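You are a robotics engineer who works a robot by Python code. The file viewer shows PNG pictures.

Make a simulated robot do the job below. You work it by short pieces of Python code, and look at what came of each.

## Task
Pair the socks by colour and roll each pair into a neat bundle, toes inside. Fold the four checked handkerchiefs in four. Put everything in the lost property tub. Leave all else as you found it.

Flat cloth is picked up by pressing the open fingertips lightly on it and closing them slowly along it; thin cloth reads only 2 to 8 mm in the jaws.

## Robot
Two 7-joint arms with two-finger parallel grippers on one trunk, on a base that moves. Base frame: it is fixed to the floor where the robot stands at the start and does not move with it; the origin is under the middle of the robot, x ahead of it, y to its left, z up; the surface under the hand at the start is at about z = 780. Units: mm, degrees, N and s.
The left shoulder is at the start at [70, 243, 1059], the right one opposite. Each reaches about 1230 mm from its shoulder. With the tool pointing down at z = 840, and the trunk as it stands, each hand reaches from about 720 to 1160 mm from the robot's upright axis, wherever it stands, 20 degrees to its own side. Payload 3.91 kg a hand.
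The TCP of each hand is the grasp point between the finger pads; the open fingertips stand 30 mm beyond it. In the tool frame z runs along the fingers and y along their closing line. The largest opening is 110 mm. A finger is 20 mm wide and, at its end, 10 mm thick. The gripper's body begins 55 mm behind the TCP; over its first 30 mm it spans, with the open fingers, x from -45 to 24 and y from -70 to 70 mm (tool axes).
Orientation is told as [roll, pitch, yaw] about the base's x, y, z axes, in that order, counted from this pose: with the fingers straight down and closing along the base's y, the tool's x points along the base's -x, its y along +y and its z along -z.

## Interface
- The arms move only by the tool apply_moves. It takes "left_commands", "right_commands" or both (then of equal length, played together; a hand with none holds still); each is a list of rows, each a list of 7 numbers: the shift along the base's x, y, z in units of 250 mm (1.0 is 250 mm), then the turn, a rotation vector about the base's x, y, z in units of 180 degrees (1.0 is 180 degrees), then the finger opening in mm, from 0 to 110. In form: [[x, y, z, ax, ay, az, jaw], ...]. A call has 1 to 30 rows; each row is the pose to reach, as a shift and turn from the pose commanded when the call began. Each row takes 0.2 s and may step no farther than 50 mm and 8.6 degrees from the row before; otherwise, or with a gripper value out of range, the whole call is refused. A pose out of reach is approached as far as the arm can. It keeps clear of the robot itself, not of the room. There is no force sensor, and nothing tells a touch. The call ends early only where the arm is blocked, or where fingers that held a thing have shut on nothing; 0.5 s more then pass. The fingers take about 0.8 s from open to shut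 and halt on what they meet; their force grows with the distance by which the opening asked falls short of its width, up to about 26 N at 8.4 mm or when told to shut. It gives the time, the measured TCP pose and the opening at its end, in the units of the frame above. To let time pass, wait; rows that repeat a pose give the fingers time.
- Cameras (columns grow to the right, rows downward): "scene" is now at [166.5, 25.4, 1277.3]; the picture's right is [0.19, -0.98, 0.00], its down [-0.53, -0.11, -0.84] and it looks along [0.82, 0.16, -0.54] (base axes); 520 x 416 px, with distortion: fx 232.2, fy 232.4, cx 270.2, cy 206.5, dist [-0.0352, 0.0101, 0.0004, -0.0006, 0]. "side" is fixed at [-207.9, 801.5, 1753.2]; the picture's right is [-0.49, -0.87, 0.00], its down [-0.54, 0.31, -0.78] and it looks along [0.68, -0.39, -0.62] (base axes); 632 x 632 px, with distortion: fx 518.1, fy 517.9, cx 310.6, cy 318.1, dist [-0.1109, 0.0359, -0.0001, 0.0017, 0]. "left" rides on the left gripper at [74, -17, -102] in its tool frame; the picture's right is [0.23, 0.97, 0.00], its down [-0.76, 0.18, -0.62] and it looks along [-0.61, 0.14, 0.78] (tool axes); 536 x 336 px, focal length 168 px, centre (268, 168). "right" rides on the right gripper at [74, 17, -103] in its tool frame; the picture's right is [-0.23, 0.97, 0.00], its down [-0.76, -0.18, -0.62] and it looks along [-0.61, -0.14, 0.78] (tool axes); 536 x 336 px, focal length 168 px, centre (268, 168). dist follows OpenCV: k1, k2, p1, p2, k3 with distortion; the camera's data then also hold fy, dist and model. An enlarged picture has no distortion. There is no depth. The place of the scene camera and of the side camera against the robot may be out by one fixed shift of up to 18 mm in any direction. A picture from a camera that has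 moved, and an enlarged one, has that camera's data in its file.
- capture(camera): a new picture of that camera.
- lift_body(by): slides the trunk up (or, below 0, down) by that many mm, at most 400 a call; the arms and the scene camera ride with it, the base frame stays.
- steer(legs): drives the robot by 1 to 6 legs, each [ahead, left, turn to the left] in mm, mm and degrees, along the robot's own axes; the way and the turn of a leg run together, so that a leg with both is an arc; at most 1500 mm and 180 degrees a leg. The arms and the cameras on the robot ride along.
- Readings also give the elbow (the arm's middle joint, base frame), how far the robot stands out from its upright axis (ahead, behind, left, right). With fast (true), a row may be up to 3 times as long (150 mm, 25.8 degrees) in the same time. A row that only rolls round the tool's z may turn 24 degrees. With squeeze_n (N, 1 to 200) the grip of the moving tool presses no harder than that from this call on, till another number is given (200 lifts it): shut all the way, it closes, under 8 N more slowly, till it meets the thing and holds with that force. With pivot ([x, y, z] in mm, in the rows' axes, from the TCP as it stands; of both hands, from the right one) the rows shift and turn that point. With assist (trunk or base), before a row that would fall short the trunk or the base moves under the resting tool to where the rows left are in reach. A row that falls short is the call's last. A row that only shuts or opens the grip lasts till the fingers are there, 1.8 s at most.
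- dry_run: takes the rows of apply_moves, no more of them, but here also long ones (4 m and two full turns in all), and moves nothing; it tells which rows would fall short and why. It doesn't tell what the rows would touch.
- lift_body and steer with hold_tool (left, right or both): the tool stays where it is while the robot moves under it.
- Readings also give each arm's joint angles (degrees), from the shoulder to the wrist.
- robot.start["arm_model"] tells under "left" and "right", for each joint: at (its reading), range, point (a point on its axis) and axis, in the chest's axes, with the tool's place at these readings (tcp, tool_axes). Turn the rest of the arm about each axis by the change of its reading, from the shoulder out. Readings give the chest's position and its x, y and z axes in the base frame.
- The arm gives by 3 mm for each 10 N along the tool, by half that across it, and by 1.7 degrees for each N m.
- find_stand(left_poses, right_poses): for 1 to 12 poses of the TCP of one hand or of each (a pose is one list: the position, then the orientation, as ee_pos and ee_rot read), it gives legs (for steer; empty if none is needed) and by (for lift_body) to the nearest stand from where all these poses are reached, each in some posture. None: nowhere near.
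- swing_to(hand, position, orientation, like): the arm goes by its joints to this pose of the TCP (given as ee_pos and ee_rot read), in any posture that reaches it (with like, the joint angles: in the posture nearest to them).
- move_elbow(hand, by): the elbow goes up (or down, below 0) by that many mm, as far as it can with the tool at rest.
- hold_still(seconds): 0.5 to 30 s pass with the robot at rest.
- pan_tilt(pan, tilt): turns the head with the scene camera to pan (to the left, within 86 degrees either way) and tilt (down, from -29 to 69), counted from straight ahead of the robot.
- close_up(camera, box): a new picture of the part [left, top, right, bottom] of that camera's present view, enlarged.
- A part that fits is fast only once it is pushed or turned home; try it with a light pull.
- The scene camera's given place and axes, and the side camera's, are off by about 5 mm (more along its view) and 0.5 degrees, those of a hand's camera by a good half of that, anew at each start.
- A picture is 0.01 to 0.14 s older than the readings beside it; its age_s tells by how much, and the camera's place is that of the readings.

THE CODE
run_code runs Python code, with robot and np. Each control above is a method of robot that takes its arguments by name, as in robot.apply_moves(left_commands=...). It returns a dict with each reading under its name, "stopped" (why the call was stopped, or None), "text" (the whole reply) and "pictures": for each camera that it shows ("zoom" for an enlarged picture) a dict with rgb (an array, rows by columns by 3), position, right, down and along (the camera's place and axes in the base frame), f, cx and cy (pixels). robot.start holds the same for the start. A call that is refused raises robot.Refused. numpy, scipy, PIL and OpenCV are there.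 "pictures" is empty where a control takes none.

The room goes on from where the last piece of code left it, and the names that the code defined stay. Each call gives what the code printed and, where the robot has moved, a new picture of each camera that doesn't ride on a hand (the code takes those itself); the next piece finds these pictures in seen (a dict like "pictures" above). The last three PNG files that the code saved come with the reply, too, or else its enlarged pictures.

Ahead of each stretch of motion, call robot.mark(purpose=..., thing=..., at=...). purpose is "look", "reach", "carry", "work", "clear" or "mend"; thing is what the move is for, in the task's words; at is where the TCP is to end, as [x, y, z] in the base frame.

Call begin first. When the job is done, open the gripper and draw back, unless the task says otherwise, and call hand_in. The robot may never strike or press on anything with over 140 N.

Request:
begin()

```text
The code runs in /workdir/runs/start0.
t: 0.0
left_ee_pos: [630.0, 563.3, 951.2]
left_ee_rot: [0.0, 0.1, 0.0]
left_gripper_width: 109.9
left_joint angles: [94.2, 82.7, -84.5, 112.4, 93.8, -98.5, 30.0]
left_elbow: [175.0, 774.0, 1071.0]
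right_ee_pos: [711.5, 37.9, 1004.5]
right_ee_rot: [-0.1, 0.0, -0.1]
right_gripper_width: 109.9
right_joint angles: [96.5, 25.5, -82.5, 103.4, -82.2, 98.4, -101.2]
right_elbow: [570.0, -443.0, 1122.0]
trunk travel left (down, up): [-504.0, 436.0]
robot x, y, heading: [0.9, 2.0, 0.1]
stands out: [760.0, 270.0, 860.0, 520.0]
chest position: [9.1, 3.9, 1058.7]
chest axes: [[1.0, -0.0002, -0.0086], [0.0001, 1.0, -0.0037], [0.0086, 0.0037, 1.0]]
head pan, tilt: [11.1, 32.5]
at 0 s; pictures: scene, side
```

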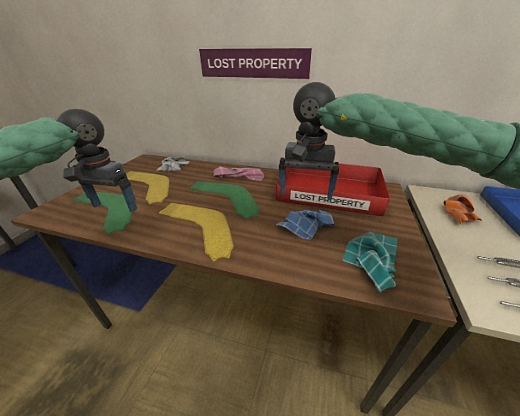

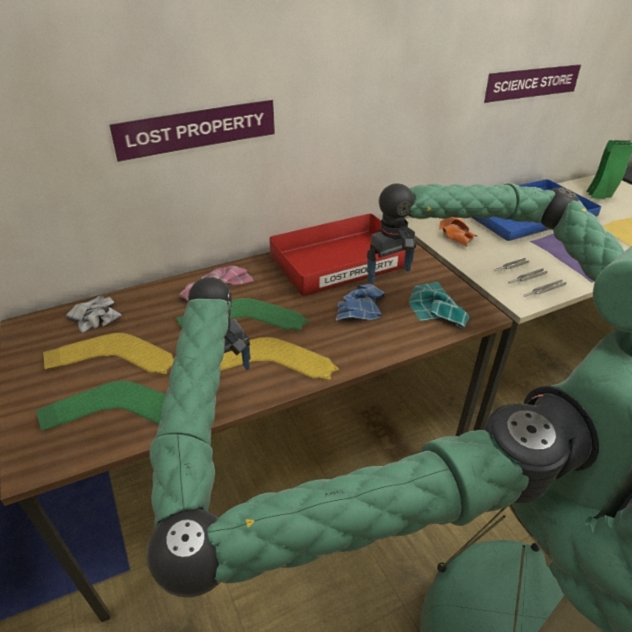

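```python
from PIL import Image
import cv2, json
print(robot.start.keys())
for k,v in robot.start.items():
    if k not in ('pictures','text'): print(k, v)
for k,v in robot.start['pictures'].items():
    print(k, {a:b for a,b in v.items() if a!='rgb'})
def save(p,name,s=1):
    im=Image.fromarray(p['rgb'] if isinstance(p,dict) else p)
    if s!=1: im=im.resize((int(im.width*s),int(im.height*s)),Image.LANCZOS)
    im.save(name)
L0=robot.capture(camera='left'); R0=robot.capture(camera='right')
print(L0['pictures'].keys())
save(L0['pictures']['left'],'l.png',2); save(R0['pictures']['right'],'r.png',2)
z=robot.close_up(camera='scene',box=[0,100,260,308])
print({a:b for a,b in z['pictures']['zoom'].items() if a!='rgb'}, z['pictures']['zoom']['rgb'].shape)
save(z['pictures']['zoom'],'z.png')
```

```text
dict_keys(['stopped', 'text', 't', 'left_ee_pos', 'left_ee_rot', 'left_gripper_width', 'left_joint angles', 'left_elbow', 'right_ee_pos', 'right_ee_rot', 'right_gripper_width', 'right_joint angles', 'right_elbow', 'trunk travel left (down, up)', 'robot x, y, heading', 'stands out', 'chest position', 'chest axes', 'head pan, tilt', 'pictures', 'arm_model'])
stopped None
t 0.0
left_ee_pos [630.0, 563.3, 951.2]
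left_ee_rot [0.0, 0.1, 0.0]
left_gripper_width 109.9
left_joint angles [94.2, 82.7, -84.5, 112.4, 93.8, -98.5, 30.0]
left_elbow [175.0, 774.0, 1071.0]
right_ee_pos [711.5, 37.9, 1004.5]
right_ee_rot [-0.1, 0.0, -0.1]
right_gripper_width 109.9
right_joint angles [96.5, 25.5, -82.5, 103.4, -82.2, 98.4, -101.2]
right_elbow [570.0, -443.0, 1122.0]
trunk travel left (down, up) [-504.0, 436.0]
robot x, y, heading [0.9, 2.0, 0.1]
stands out [760.0, 270.0, 860.0, 520.0]
chest position [9.1, 3.9, 1058.7]
chest axes [[1.0, -0.0002, -0.0086], [0.0001, 1.0, -0.0037], [0.0086, 0.0037, 1.0]]
head pan, tilt [11.1, 32.5]
arm_model {'left': {'at': [94.23, 82.66, -84.51, 112.38, 93.82, -98.47, 30.03], 'range': [[-66.0, 170.0], [-23.0, 147.0], [-147.0, 147.0], [2.0, 144.0], [-164.0, 164.0], [-115.0, 115.0], [-172.0, 172.0]], 'point': [[60.9, 152.0, 1.8], [60.9, 238.6, 2.1], [81.5, 399.5, 4.4], [165.9, 770.2, 16.3], [320.5, 723.3, 44.4], [610.5, 555.0, 97.8], [611.3, 555.4, 42.8]], 'axis': [[0.0, -1.0, -0.0037], [-0.0822, -0.0036, 0.9966], [-0.1272, -0.9918, -0.0141], [0.1764, -0.0086, -0.9843], [-0.8541, 0.4958, -0.1574], [-0.5, -0.8659, -0.0143], [-0.0159, -0.0074, 0.9998]], 'slides': [False, False, False, False, False, False, False], 'tcp': [613.5, 556.4, -92.1], 'tool_axes': [[-0.9999, -0.0003, -0.0159], [-0.0004, 1.0, 0.0074], [0.0159, 0.0074, -0.9998]]}, 'right': {'at': [96.55, 25.55, -82.54, 103.39, -82.22, 98.36, -101.17], 'range': [[-66.0, 170.0], [-23.0, 147.0], [-147.0, 147.0], [2.0, 144.0], [-164.0, 164.0], [-115.0, 115.0], [-172.0, 172.0]], 'point': [[60.9, -159.7, 0.7], [60.9, -246.4, 0.4], [206.2, -316.4, 18.1], [560.3, -446.6, 66.2], [626.5, -299.6, 96.3], [691.0, 29.5, 148.7], [691.9, 29.8, 93.7]], 'axis': [[0.0, -1.0, -0.0037], [0.1226, 0.0036, -0.9925], [0.8954, -0.4316,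 0.109], [-0.1771, -0.1208, 0.9768], [0.1899, 0.9696, 0.1543], [-0.9808, 0.1945, -0.0152], [0.0167, 0.0059, -0.9998]], 'slides': [False, False, False, False, False, False, False], 'tcp': [694.2, 30.6, -41.2], 'tool_axes': [[-0.9999, 0.0008, -0.0167], [0.0007, 1.0, 0.0059], [0.0167, 0.0059, -0.9998]]}}
scene {'position': array([ 166.5,   25.4, 1277.3]), 'right': array([ 0.1932, -0.9812,  0.0019]), 'down': array([-0.5338, -0.1067, -0.8388]), 'along': array([ 0.8232,  0.161 , -0.5444]), 'f': 232.2, 'cx': 270.2, 'cy': 206.5, 'fy': 232.4, 'dist': array([-0.0352,  0.0101,  0.0004, -0.0006,  0.    ]), 'model': 'radial', 'age_s': 0.043}
right {'position': array([ 638.3,   55. , 1106.7]), 'right': array([ 0.2278,  0.9737, -0.001 ]), 'down': array([ 0.762 , -0.1776,  0.6227]), 'along': array([ 0.6061, -0.1427, -0.7824]), 'f': 168.2, 'cx': 268.0, 'cy': 168.0, 'age_s': 0.044}
left {'position': array([ 556.7,  546.4, 1053.5]), 'right': array([-2.278e-01,  9.737e-01,  7.000e-04]), 'down': array([0.7624, 0.1778, 0.6222]), 'along': array([ 0.6057,  0.1424, -0.7829]), 'f': 168.2, 'cx': 268.0, 'cy': 168.0, 'age_s': 0.025}
side {'position': array([-207.9,  801.5, 1753.2]), 'right': array([-0.4928, -0.8701,  0.    ]), 'down': array([-0.5404,  0.306 , -0.7838]), 'along': array([ 0.682 , -0.3863, -0.621 ]), 'f': 518.1, 'cx': 310.6, 'cy': 318.1, 'fy': 517.9, 'dist': array([-1.109e-01,  3.590e-02, -1.000e-04,  1.700e-03,  0.000e+00]), 'model': 'radial', 'age_s': 0.046}
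dict_keys(['left'])
{'position': array([ 166.5,   25.4, 1277.3]), 'right': array([ 0.1932, -0.9812,  0.0019]), 'down': array([-0.5338, -0.1067, -0.8388]), 'along': array([ 0.8232,  0.161 , -0.5444]), 'f': 450.4, 'cx': 539.6, 'cy': 213.9, 'age_s': 0.043} (417, 520, 3)
at 0 s; pictures: l.png, r.png, z.png
```

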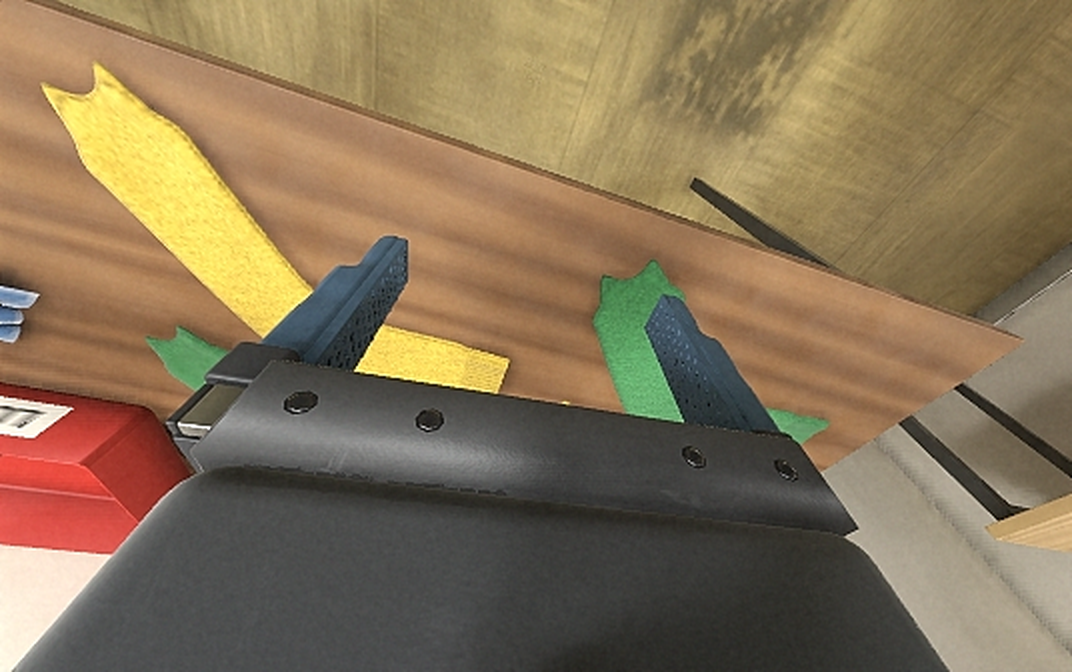

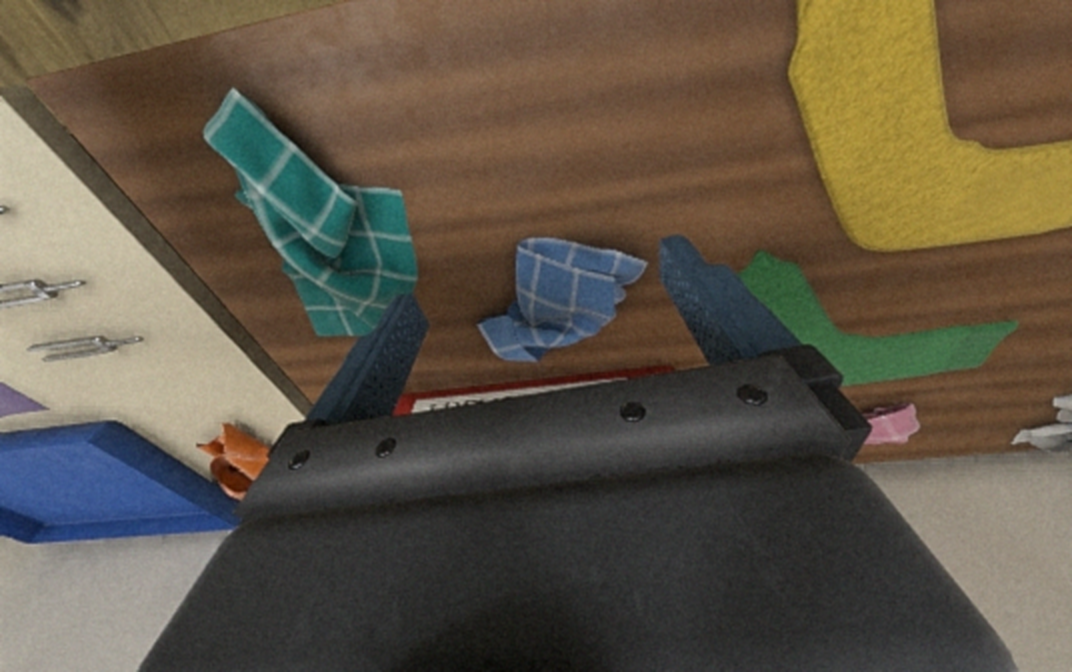

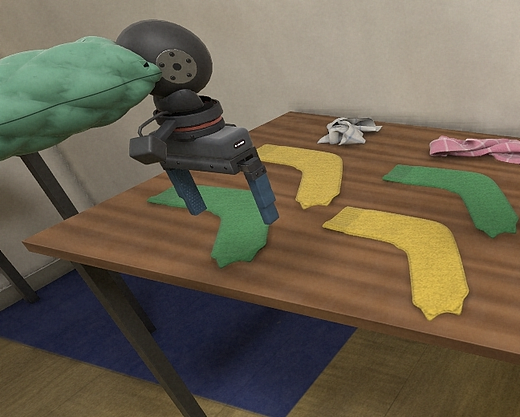

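```python
from PIL import ImageDraw
ZT=780.0
def proj(p,P):
    P=np.asarray(P,float); d=P-p['position']
    z=d@p['along']; x=(d@p['right'])/z; y=(d@p['down'])/z
    if p.get('dist') is not None:
        k1,k2,p1,p2,k3=p['dist']; r2=x*x+y*y; s=1+k1*r2+k2*r2*r2+k3*r2**3
        x,y=x*s+2*p1*x*y+p2*(r2+2*x*x), y*s+p1*(r2+2*y*y)+2*p2*x*y
    u=p['cx']+p['f']*x; v=p['cy']+p.get('fy',p['f'])*y
    u=np.where(z>1,u,-1e4)
    return np.stack([u,v],-1)
def ray(p,u,v):
    x=(u-p['cx'])/p['f']; y=(v-p['cy'])/p.get('fy',p['f'])
    if p.get('dist') is not None:
        K=np.eye(3); q=cv2.undistortPoints(np.array([[[x,y]]],float),K,np.array(p['dist']))[0,0]; x,y=q
    d=p['along']+x*p['right']+y*p['down']; return d/np.linalg.norm(d)
def unproj(p,u,v,z=None):
    z=ZT if z is None else z
    d=ray(p,u,v); return p['position']+d*(z-p['position'][2])/d[2]
def tri(obs):
    A=np.zeros((3,3));b=np.zeros(3)
    for p,u,v in obs:
        d=ray(p,u,v);M=np.eye(3)-np.outer(d,d);A+=M;b+=M@p['position']
    X=np.linalg.solve(A,b)
    return X,[float(np.linalg.norm(np.cross(X-p['position'],ray(p,u,v)))) for p,u,v in obs]
def ortho(ps,x0,x1,y0,y1,s=1.0,z=None,grid=50,name=None):
    # picture up = +x, picture left = +y
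    z=ZT if z is None else z
    if isinstance(ps,dict): ps=[ps]
    H=int((x1-x0)*s);W=int((y1-y0)*s)
    X=x1-(np.arange(H)+.5)/s; Y=y1-(np.arange(W)+.5)/s
    P=np.stack(np.broadcast_arrays(X[:,None],Y[None,:],z),-1)
    out=np.zeros((H,W,3),np.uint8)
    for p in ps:
        uv=proj(p,P).astype(np.float32); h,w=p['rgb'].shape[:2]
        im=cv2.remap(np.ascontiguousarray(p['rgb']),uv[...,0]-.5,uv[...,1]-.5,cv2.INTER_CUBIC,borderMode=cv2.BORDER_REPLICATE)
        m=(uv[...,0]>=0)&(uv[...,0]<=w)&(uv[...,1]>=0)&(uv[...,1]<=h)
        out[m]=im[m]
    raw=out.copy()
    im=Image.fromarray(out)
    if grid:
        d=ImageDraw.Draw(im,'RGBA')
        for x in range(int(np.ceil(x0/grid))*grid,int(x1)+1,grid):
            r=(x1-x)*s; d.line([(0,r),(W,r)],fill=(255,255,255,70)); d.text((2,r-11),str(x),fill=(255,255,255,255))
        for y in range(int(np.ceil(y0/grid))*grid,int(y1)+1,grid):
            c=(y1-y)*s; d.line([(c,0),(c,H)],fill=(255,255,255,70)); d.text((c+2,2),str(y),fill=(255,255,255,255))
    if name: im.save(name)
    return im,raw
def zoom(cam,box):
    return robot.close_up(camera=cam,box=[int(b) for b in box])['pictures']['zoom']
def tiles(cam,box,nx,ny):
    l,t,r,b=box; out=[]
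    for i in range(nx):
        for j in range(ny):
            out.append(zoom(cam,[max(0,l+(r-l)*i/nx-3),max(0,t+(b-t)*j/ny-3),l+(r-l)*(i+1)/nx+3,t+(b-t)*(j+1)/ny+3]))
    return out
sc=[robot.start['pictures']['scene']]+tiles('scene',[0,140,470,340],4,2)
sd=[robot.start['pictures']['side']]+tiles('side',[0,200,540,510],3,2)
ortho(sc,400,1300,-400,1100,s=0.9,name='o1.png',grid=100)
ortho(sd,400,1300,-400,1100,s=0.9,name='o2.png',grid=100)
ortho([L0['pictures']['left']],400,1300,-400,1100,s=0.9,name='o3.png',grid=100)
```

```text
at 0 s; pictures: o1.png, o2.png, o3.png
```

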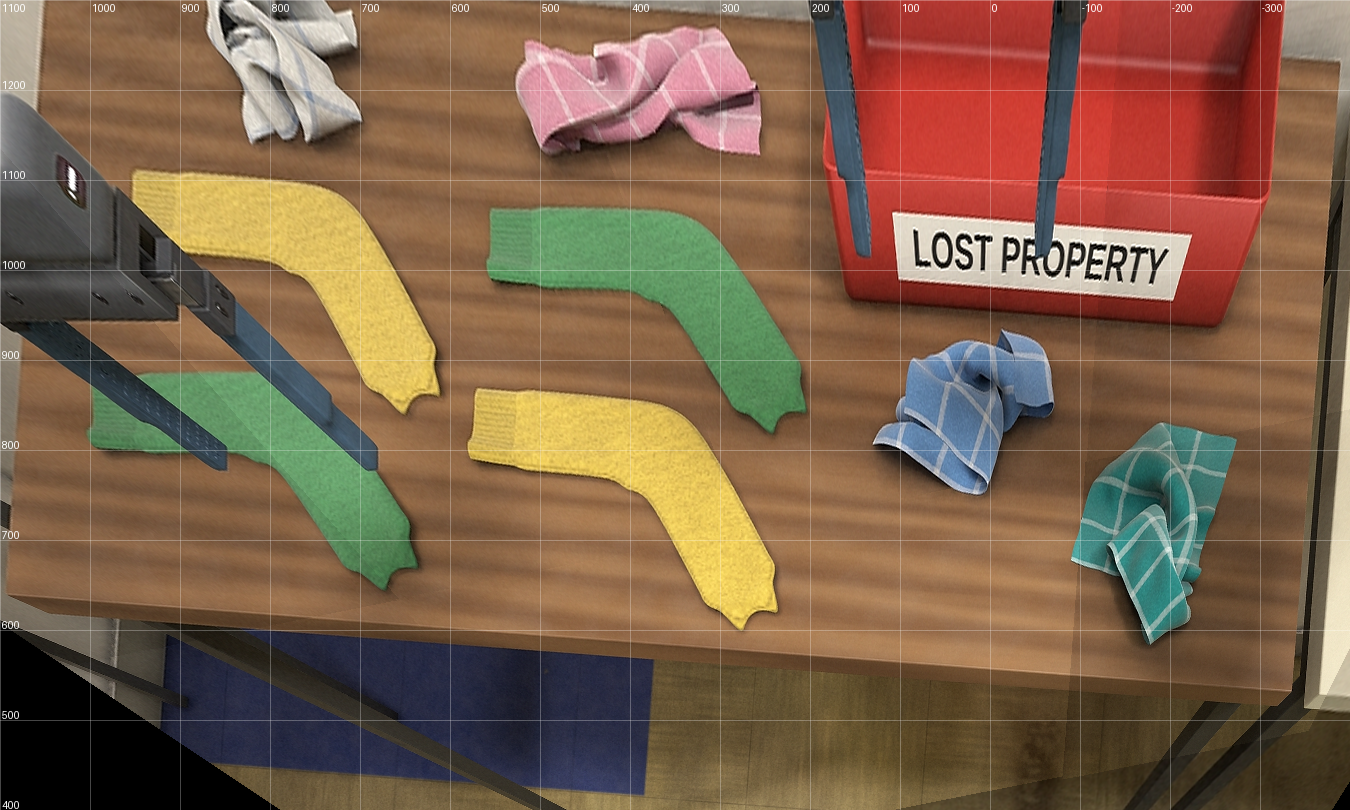

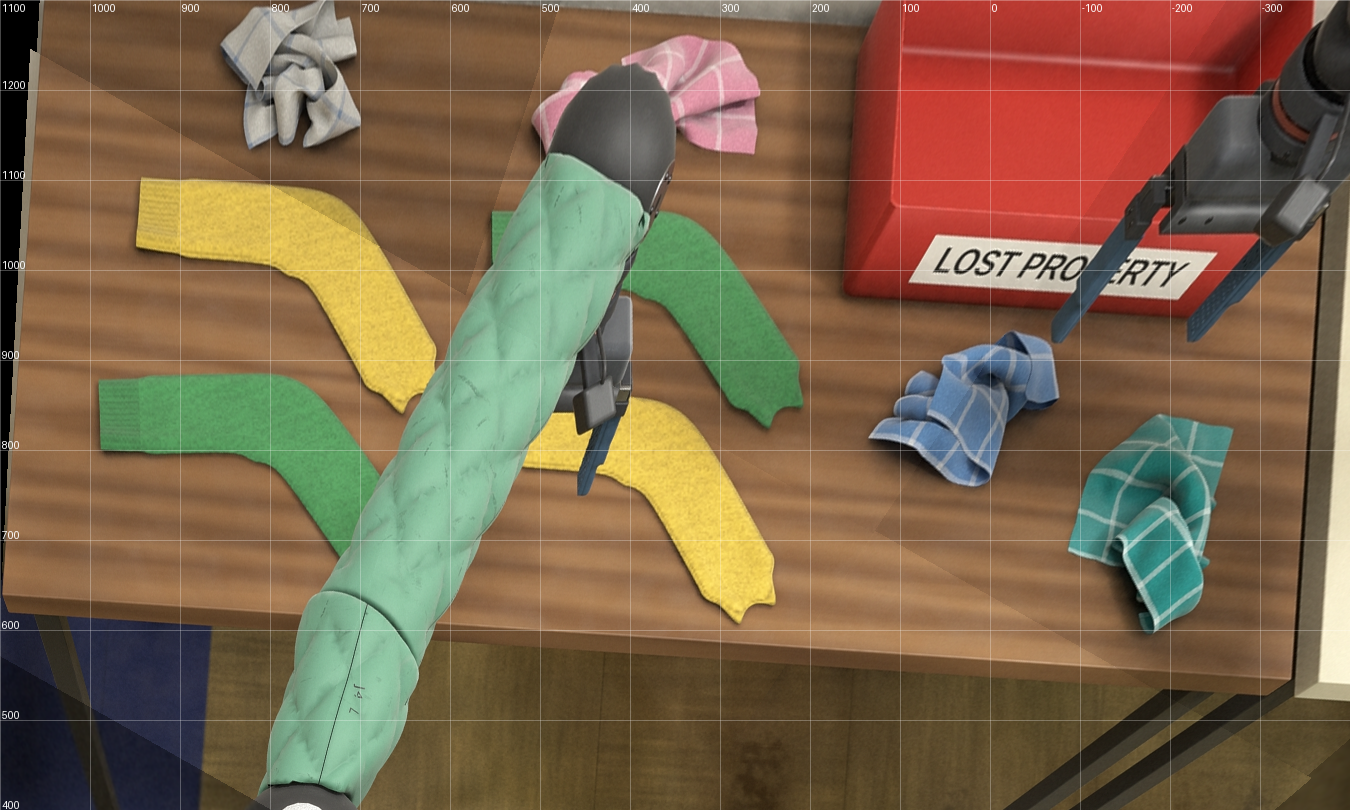

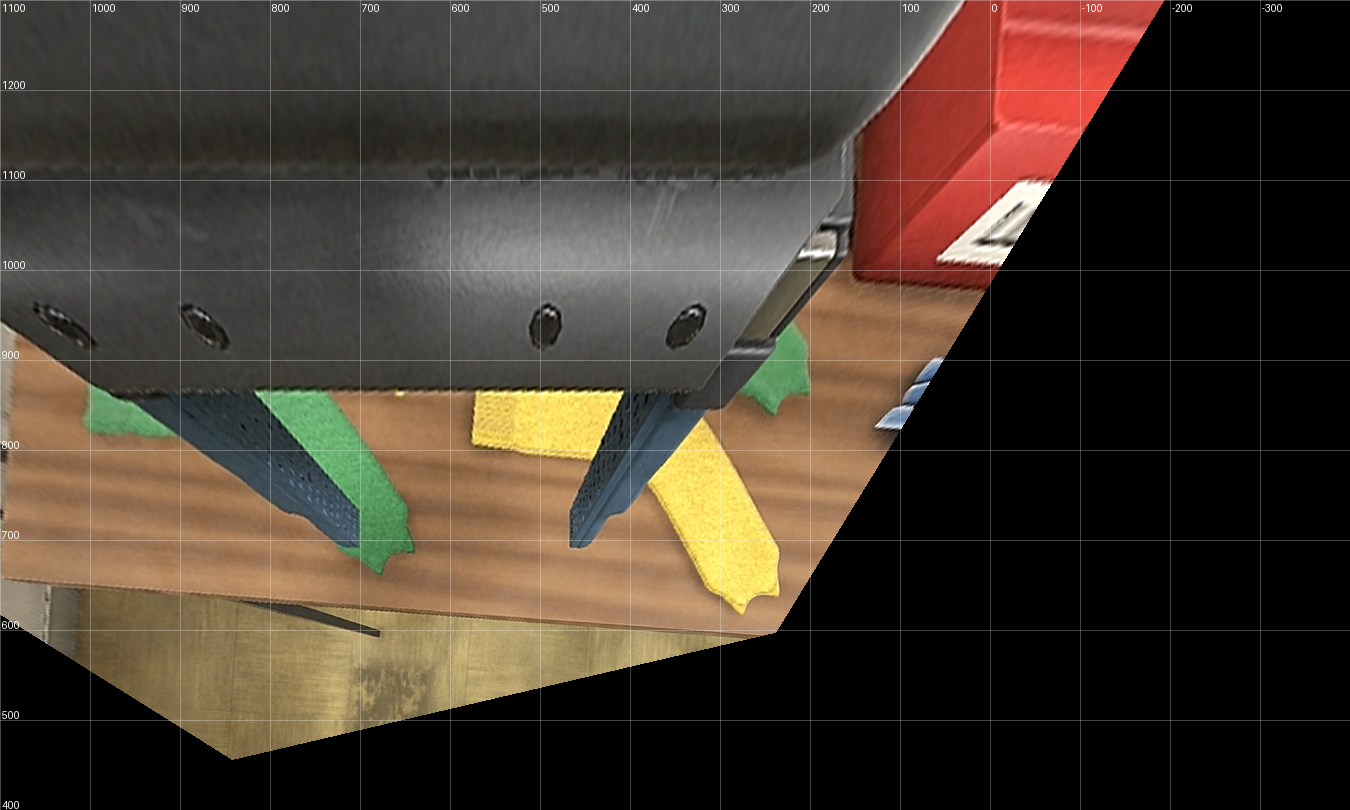

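```python
rt=[R0['pictures']['right']]+tiles('right',[3,3,533,230],4,2)
lt=[L0['pictures']['left']]+tiles('left',[3,3,533,230],4,2)
ortho(rt,500,1350,-400,900,s=1.1,name='o1.png',grid=100)
ortho(lt,500,1000,0,1150,s=1.2,name='o2.png',grid=100)
ortho(sd,550,1350,-420,200,s=1.6,name='o3.png',grid=100)
```

```text
at 0 s; pictures: o1.png, o2.png, o3.png
```

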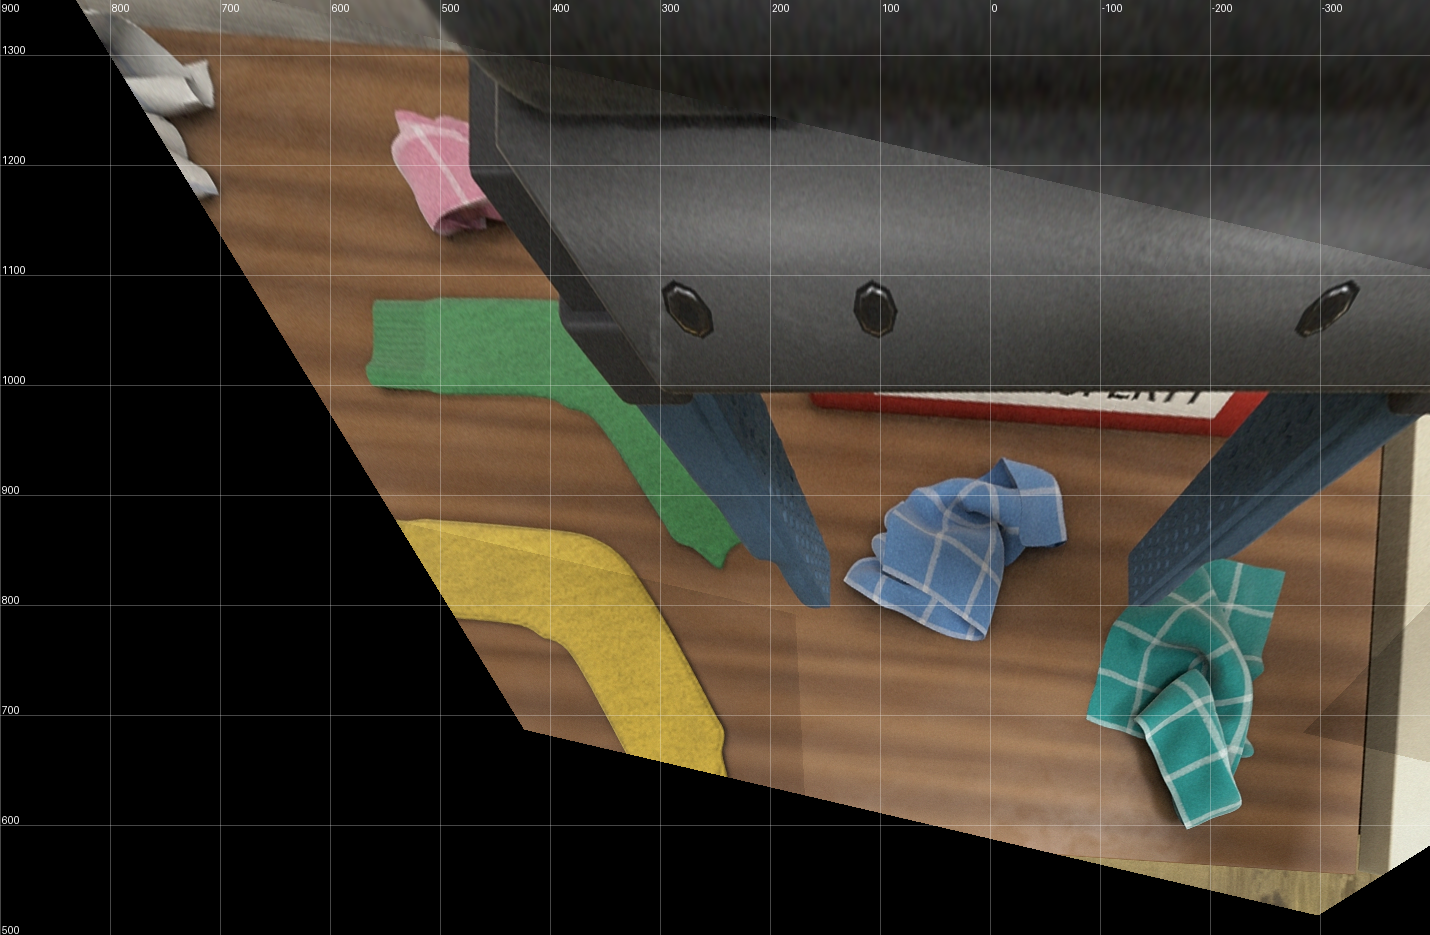

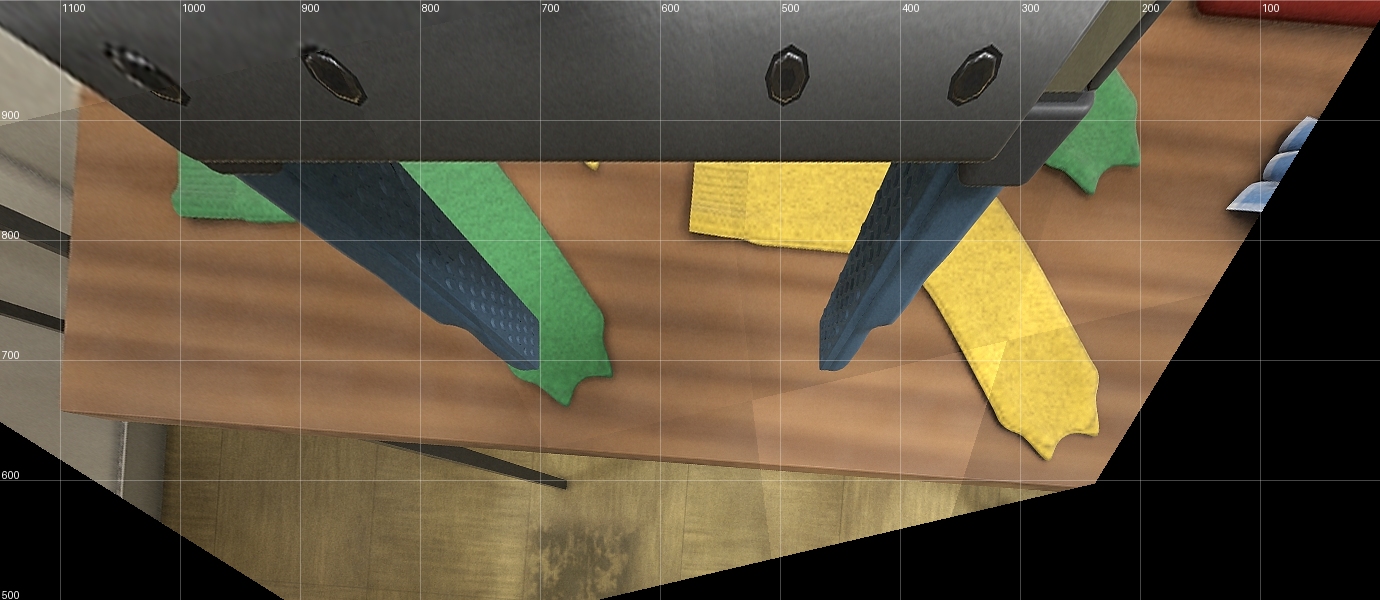

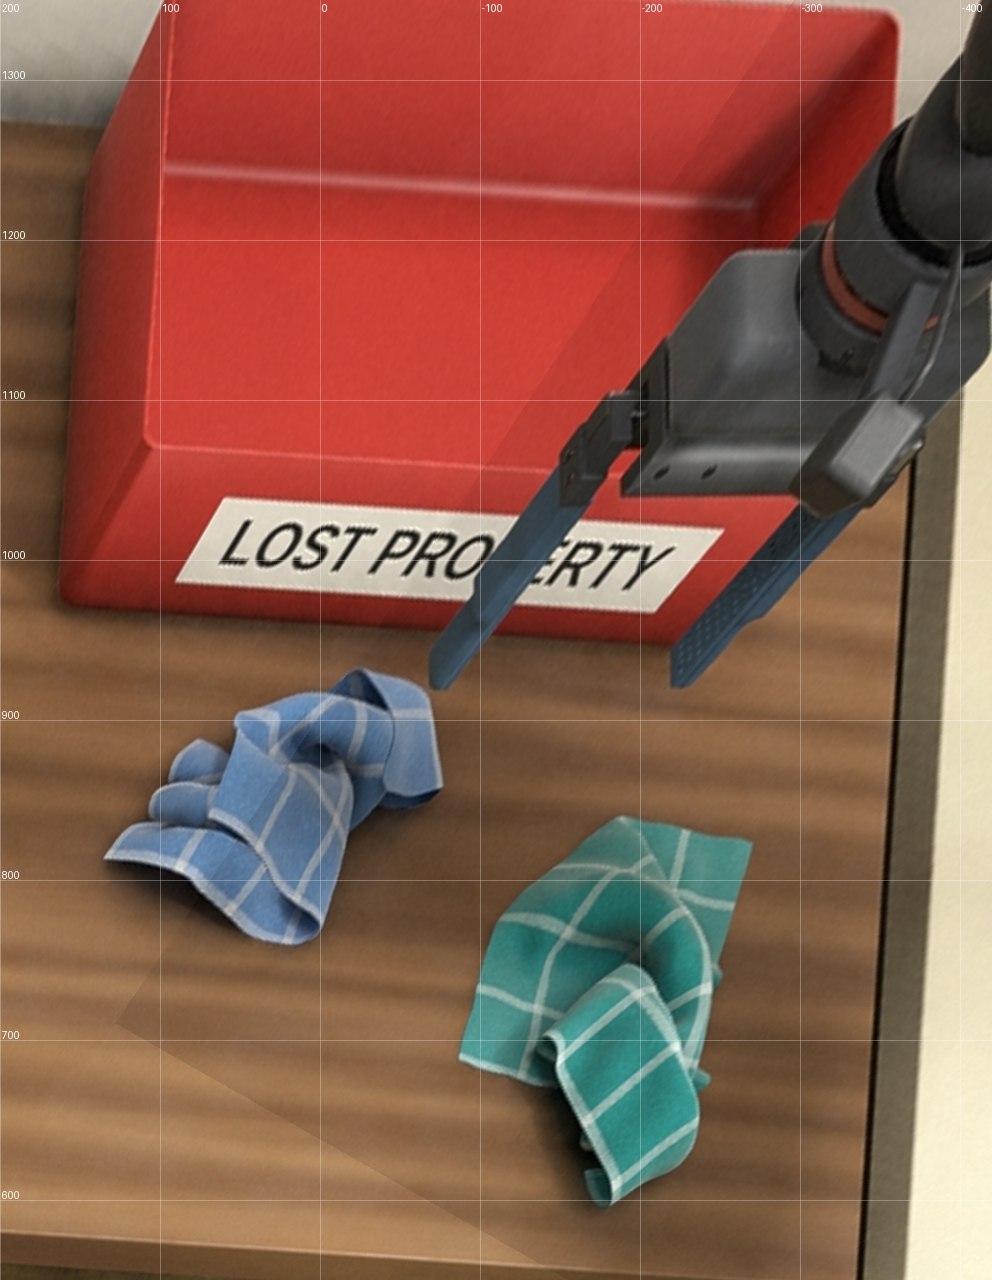

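```python
from scipy.spatial.transform import Rotation as Rot, Slerp
from scipy.optimize import least_squares
from scipy.interpolate import PchipInterpolator
np.set_printoptions(precision=1,suppress=True,linewidth=160)
R00=np.diag([-1.,1,-1])
def RPY(r,p,y): return Rot.from_euler('xyz',[r,p,y],degrees=True).as_matrix()@R00
def toRPY(R): return Rot.from_matrix(R@R00).as_euler('xyz',degrees=True)
def rv(axis,deg): a=np.array(axis,float); return Rot.from_rotvec(a/np.linalg.norm(a)*np.radians(deg)).as_matrix()
AM=robot.start['arm_model']
ST=dict(robot.start)
def chest(st=None):
    st=st or ST; return np.array(st['chest position'],float), np.array(st['chest axes'],float).T
def fk(h,q,ch=None,pts=False):
    m=AM[h]; c,C=ch if ch is not None else chest()
    R=np.eye(3);t=np.zeros(3);P=[]
    for i in range(7):
        p=np.array(m['point'][i]); P.append(c+C@(R@p+t))
        Ri=rv(m['axis'][i],q[i]-m['at'][i]); t=R@(p-Ri@p)+t; R=R@Ri
    pos=c+C@(R@np.array(m['tcp'])+t); Rt=C@R@np.array(m['tool_axes']).T
    return (pos,Rt,np.array(P)) if pts else (pos,Rt)
def ik(h,pos,R,q0,ch=None,w=0.02,fix=None):
    rg=np.array(AM[h]['range']); q0=np.clip(np.array(q0,float),rg[:,0]+.6,rg[:,1]-.6)
    def f(q):
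        p,Rt=fk(h,q,ch); e=[*(p-pos),*(np.degrees(Rot.from_matrix(Rt@R.T).as_rotvec())*4),*(w*(q-q0))]
        return e
    s=least_squares(f,q0,bounds=(rg[:,0]+.5,rg[:,1]-.5))
    return s.x,np.linalg.norm(s.fun[:6])
for h in ('left','right'):
    p,R,P=fk(h,ST[h+'_joint angles'],pts=True); print(h,p,toRPY(R)); print(P)
    print('upper',np.linalg.norm(P[3]-P[1]),'fore',np.linalg.norm(P[5]-P[3]),'hand',np.linalg.norm(p-P[5]))
ortho(sc,560,1150,180,1040,s=1.6,name='o1.png',grid=50)
z=zoom('scene',[55,150,150,226]); save(z,'z1.png',2)
z=zoom('scene',[265,130,360,206]); save(z,'z2.png',2)
```

```text
left [621.5 560.2 959. ] [ 0.2 -0.4  0. ]
[[  70.   155.9 1059.4]
 [  70.   242.5 1059.4]
 [  90.6  403.4 1060.9]
 [ 174.9  774.2 1070.6]
 [ 329.7  727.4 1097.5]
 [ 620.2  559.4 1149. ]
 [ 620.5  559.6 1094. ]]
upper 542.053803008989 fore 500.6508319341618 hand 189.93717709556154
right [ 702.5   34.7 1011.2] [ 0.1 -0.4  0. ]
[[  70.  -155.8 1059.5]
 [  70.  -242.5 1059.5]
 [ 215.5 -312.3 1076.1]
 [ 570.1 -442.1 1121.3]
 [ 636.5 -295.  1150.4]
 [ 701.1   34.4 1201.1]
 [ 701.5   34.4 1146.1]]
upper 542.0728486204664 fore 500.55619781569 hand 189.93846813767485
at 0 s; pictures: o1.png, z1.png, z2.png
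```

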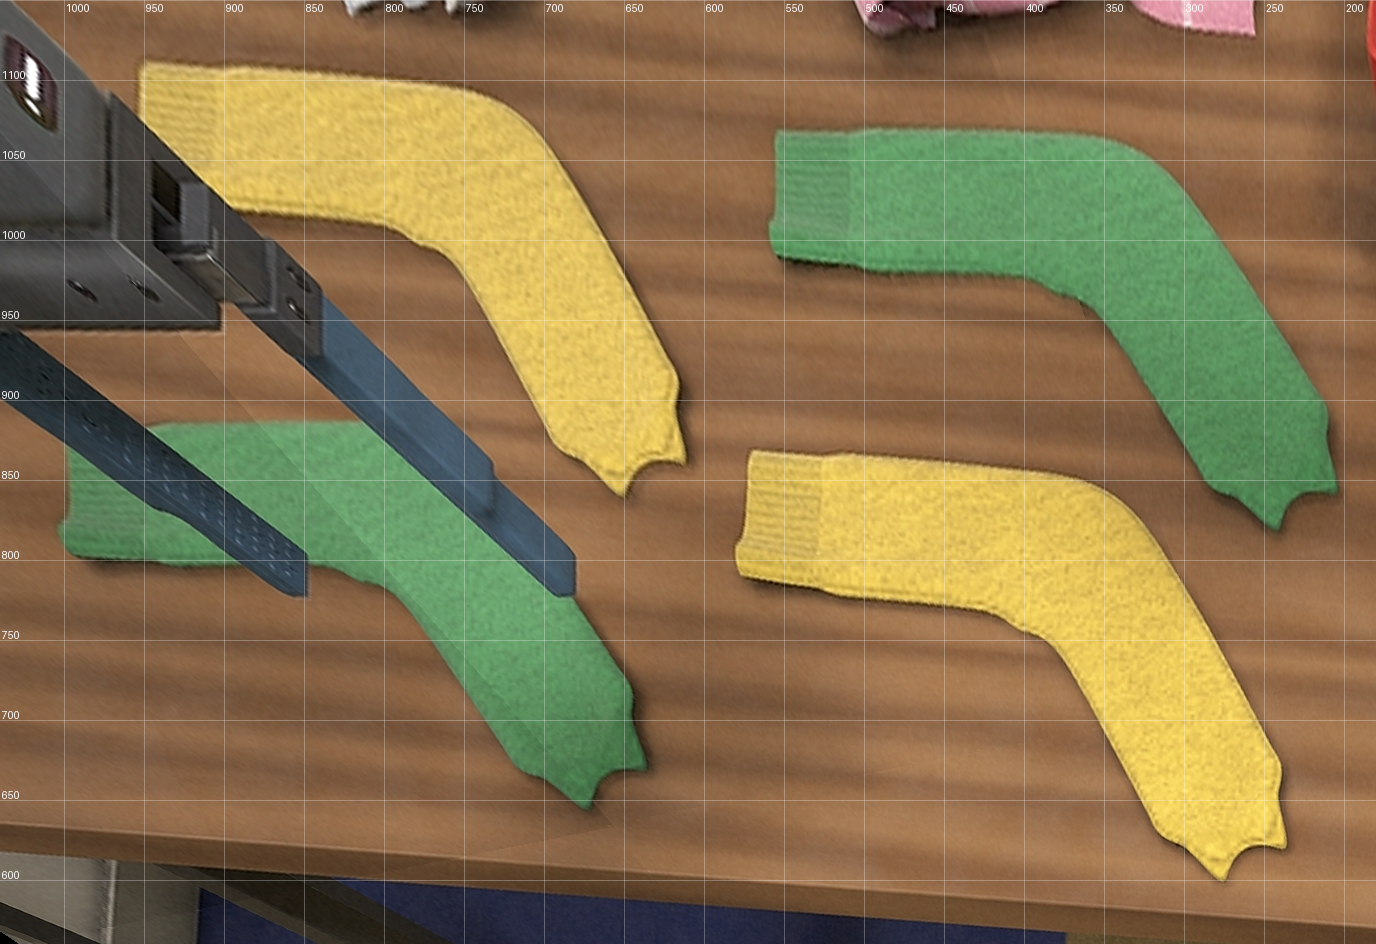

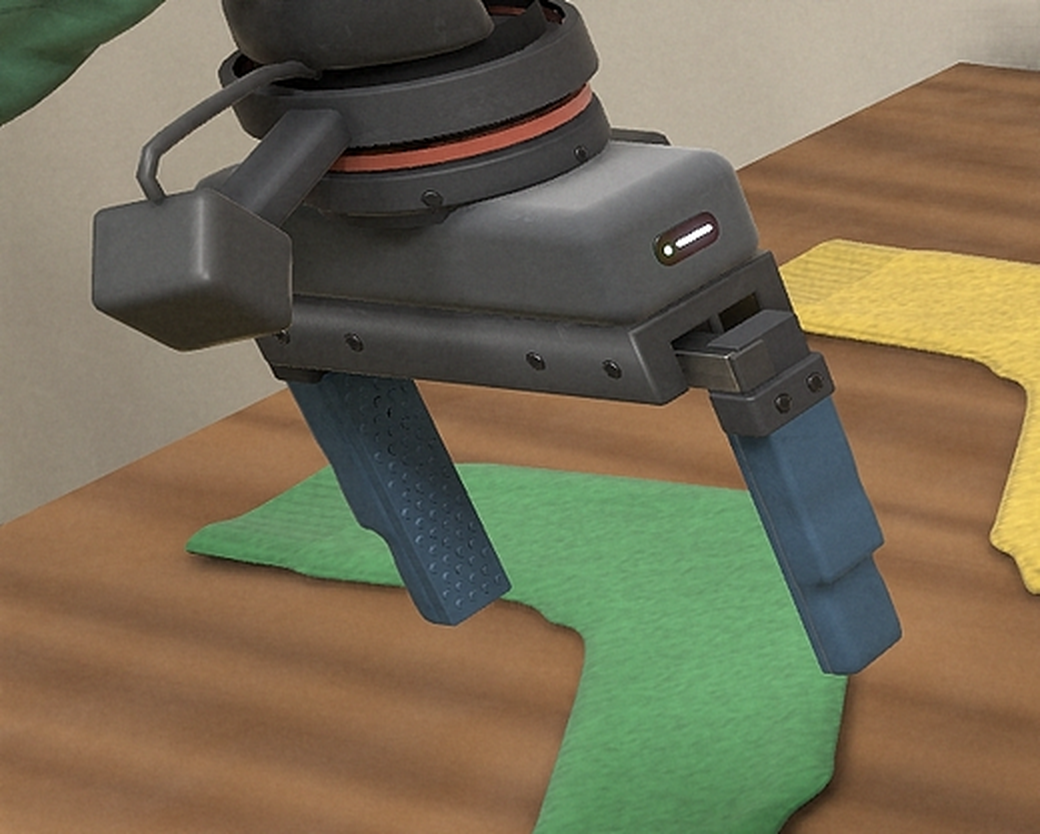

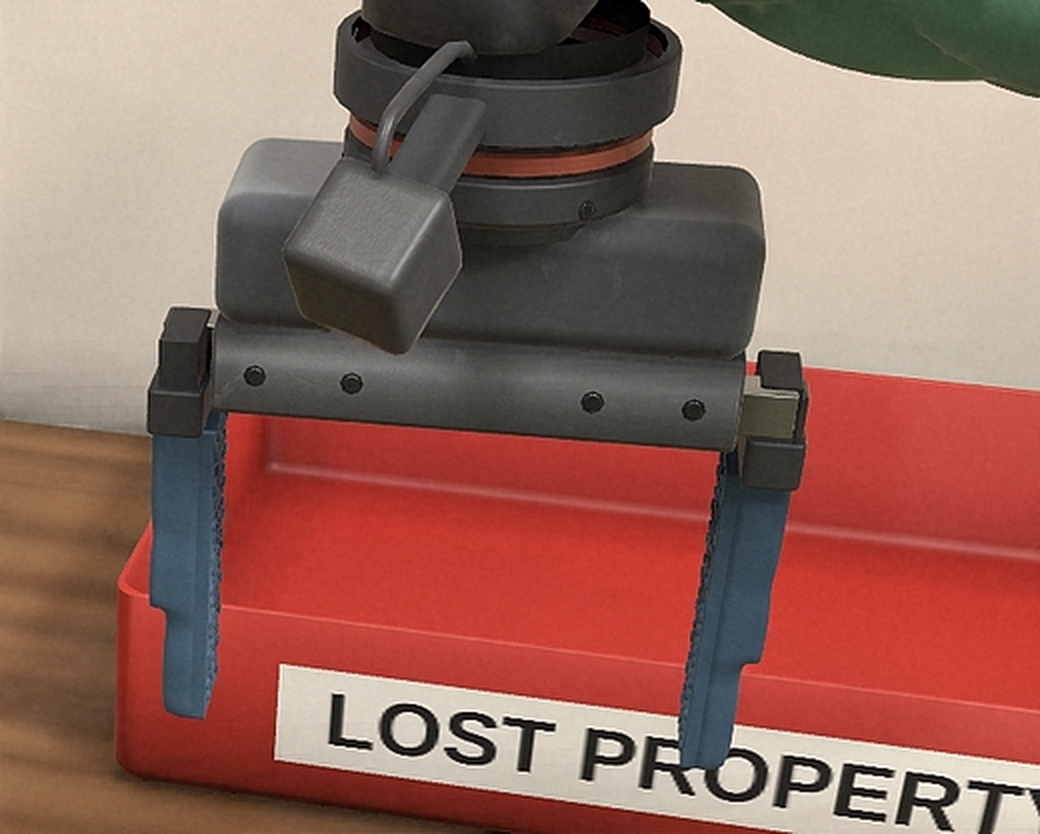

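```python
def CH(bx,by,zs): return (np.array([bx+17.,by+5,zs-1]), rv([0,1,0],0.95)@rv([1,0,0],-0.42))
print(fk('left',ST['left_joint angles'],CH(.9,2,1059))[0],fk('right',ST['right_joint angles'],CH(.9,2,1059))[0])
def straight(h,ch,zt,psi,phi0,pitch=0):
    d=np.array([np.cos(np.radians(psi))*np.cos(np.radians(pitch)),np.sin(np.radians(psi))*np.cos(np.radians(pitch)),-np.sin(np.radians(pitch))])
    def f(q):
        p,R,P=fk(h,[*q,0,0,0],ch,True); e=P[3]-P[1]
        return [p[2]-zt,*(R[:,2]-d)*300,np.degrees(np.arctan2(e[1],e[0]))-phi0]
    rg=np.array(AM[h]['range'])[:4]
    s=least_squares(f,[30,40,-40,90],bounds=(rg[:,0],rg[:,1]))
    return s.x,np.linalg.norm(s.fun)
ch=CH(170,420,1359)
for psi,phi in [(20,-90),(30,-90),(30,-70),(40,-90),(40,-70),(30,-110)]:
    q,e=straight('right',ch,960,psi,phi)
    p,R,P=fk('right',[*q,0,0,0],ch,True)
    print(psi,phi,q,round(e,1),'tcp',p,'elbow',P[3])
    for a in [(-160,-168),(160,168)]:
        p,R=fk('right',[*q,a[0],0,a[1]],ch); print('   ',a,p,np.round(R[:,0],2).tolist(),np.round(R[:,1],2).tolist())
p,R=fk('right',[*q,0,0,0],ch);p2,R2=fk('right',[*q,10,0,0],ch);p3,R3=fk('right',[*q,0,0,10],ch)
print(np.degrees(Rot.from_matrix(R.T@R2).as_rotvec()),np.degrees(Rot.from_matrix(R.T@R3).as_rotvec()))
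for h,pos,yaw in [('left',(1080,920,810),0),('right',(900,660,810),-60),('left',(843,540,810),0),('right',(665,280,810),-60),('left',(665,280,810),-60),('left',(855,970,810),0),('right',(715,690,810),-60),('left',(1040,90,840),0)]:
    q,e=ik(h,np.array(pos),RPY(0,0,yaw),[60,50,-60,100,90,-60,30] if h=='left' else [60,50,-60,100,-90,60,-100],ch); print(h,pos,q,round(e,1),fk(h,q,ch,True)[2][3])
```

```text
[629.3 563.  951.4] [ 710.9   37.8 1004.8]
20 -90 [ -5.2  47.2 -10.  108.3] 0.0 tcp [904.4  -3.7 960. ] elbow [ 247.9 -214.9  986.4]
    (-160, -168) [904.4  -3.7 960.1] [0.08, -0.21, -0.98] [-0.33, 0.92, -0.22]
    (160, 168) [904.4  -3.7 960. ] [0.33, -0.91, -0.23] [-0.08, 0.22, -0.97]
30 -90 [ -5.   47.8 -17.6 115.3] 0.0 tcp [857.2 107.1 960. ] elbow [ 247.9 -215.8  987.4]
    (-160, -168) [857.3 107.  960. ] [0.09, -0.16, -0.98] [-0.49, 0.85, -0.18]
    (160, 168) [857.3 107.1 960. ] [0.48, -0.83, -0.27] [-0.13, 0.23, -0.96]
30 -70 [ 15.6  44.9 -31.5 101.2] 0.0 tcp [992.4 130.9 960. ] elbow [ 382.3 -190.6  985.8]
    (-160, -168) [992.5 130.8 960.1] [0.12, -0.21, -0.97] [-0.49, 0.84, -0.24]
    (160, 168) [992.4 130.8 960. ] [0.49, -0.85, -0.21] [-0.1, 0.18, -0.98]
40 -90 [ -4.7  48.5 -26.  121.9] 0.0 tcp [790.9 207.9 960. ] elbow [ 247.9 -217.1  988.7]
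    (-160, -168) [790.9 207.8 960. ] [0.08, -0.1, -0.99] [-0.64, 0.76, -0.13]
    (160, 168) [790.9 207.9 960. ] [0.61, -0.73, -0.32] [-0.21, 0.25, -0.95]
40 -70 [ 16.1  45.4 -38.9 108.3] 0.0 tcp [927.2 231.9 960. ] elbow [ 382.5 -191.2  986.4]
    (-160, -168) [927.2 231.8 960.1] [0.14, -0.17, -0.98] [-0.63, 0.75, -0.22]
    (160, 168) [927.2 231.8 960. ] [0.63, -0.75, -0.23] [-0.15, 0.18, -0.97]
30 -110 [-25.1  44.   -7.3 128.1] 0.0 tcp [719.3 131.5 960. ] elbow [ 112.  -194.8  990.5]
    (-160, -168) [719.4 131.5 960. ] [0.02, -0.04, -1.0] [-0.5, 0.87, -0.05]
    (160, 168) [719.4 131.5 960. ] [0.46, -0.8, -0.4] [-0.2, 0.34, -0.92]
[-0. -0. 10.] [ 0.  0. 10.]
left (1080, 920, 810) [ 60.5  43.6 -76.1  59.2  74.9 -72.9  15.2] 0.0 [ 612.8 1010.  1155.7]
right (900, 660, 810) [  59.     1.2  -86.    71.7 -120.9   83.1  -48.8] 0.0 [ 711.3  203.2 1078.9]
left (843, 540, 810) [ 52.4  38.5 -80.8 103.2  57.7 -82.4  64.5] 0.0 [ 602.6  970.6 1085.8]
right (665, 280, 810) [  39.5   46.6  -78.1  123.4 -132.7   86.4  -45.7] 0.0 [ 504.5 -190.7 1056.5]
left (665, 280, 810) [ 56.9  16.  -97.5 108.3  54.  -85.6  36. ] 0.0 [ 686.6  776.6 1059.6]
left (855, 970, 810) [ 48.2  67.4 -74.4  93.3  72.1 -67.6  27.4] 0.0 [ 432.8 1148.6 1201. ]
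right (715, 690, 810) [  50.7    2.4  -87.4   91.4 -129.7   91.1  -32.4] 0.0 [ 665.4  192.2 1013.7]
left (1040, 90, 840) [ 66.7 -21.7 -85.2  25.1  67.9 -76.   48.7] 0.0 [ 696.4  428.6 1163.9]
at 0 s; pictures: none, as the robot has not moved
```

```python
z1=zoom('left',[400,60,536,336]); save(z1,'z1.png',2)
z2=zoom('scene',[0,100,130,340]); save(z2,'z2.png',2)
S0=robot.start['pictures']['scene']; Lc=L0['pictures']['left']
for uv in [(12,246),(30,238),(108,326),(140,308),(0,270)]: print('scene floor',uv,unproj(S0,*uv,z=0))
for uv in [(493,263),(535,247),(535,275)]: print('left',uv,[unproj(Lc,*uv,z=z) for z in (780,900,1000)])
for uv in [(347,91),(452,210),(480,193)]: print('left floor',uv,unproj(Lc,*uv,z=0))
z3=zoom('side',[316,316,632,632]); save(z3,'z3.png',1)
```

```text
scene floor (12, 246) [1105.9 2355.2    0. ]
scene floor (30, 238) [1215.4 2313.7    0. ]
scene floor (108, 326) [ 692.2 1067.3    0. ]
scene floor (140, 308) [830.7 961.    0. ]
scene floor (0, 270) [ 888.7 2157.4    0. ]
left (493, 263) [array([1021.4, 1528.1,  780. ]), array([ 817.5, 1097.4,  900. ]), array([ 647.6,  738.4, 1000. ])]
left (535, 247) [array([ 893.1, 1536.1,  780. ]), array([ 745.5, 1101.9,  900. ]), array([ 622.5,  740. , 1000. ])]
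left (535, 275) [array([1073.3, 1822.7,  780. ]), array([ 846.7, 1262.7,  900. ]), array([ 657.8,  796.1, 1000. ])]
left floor (347, 91) [ 704.4 1058.     0. ]
left floor (452, 210) [1475.9 2650.8    0. ]
left floor (480, 193) [1216.6 2679.4    0. ]
at 0 s; pictures: z1.png, z2.png, z3.png
```

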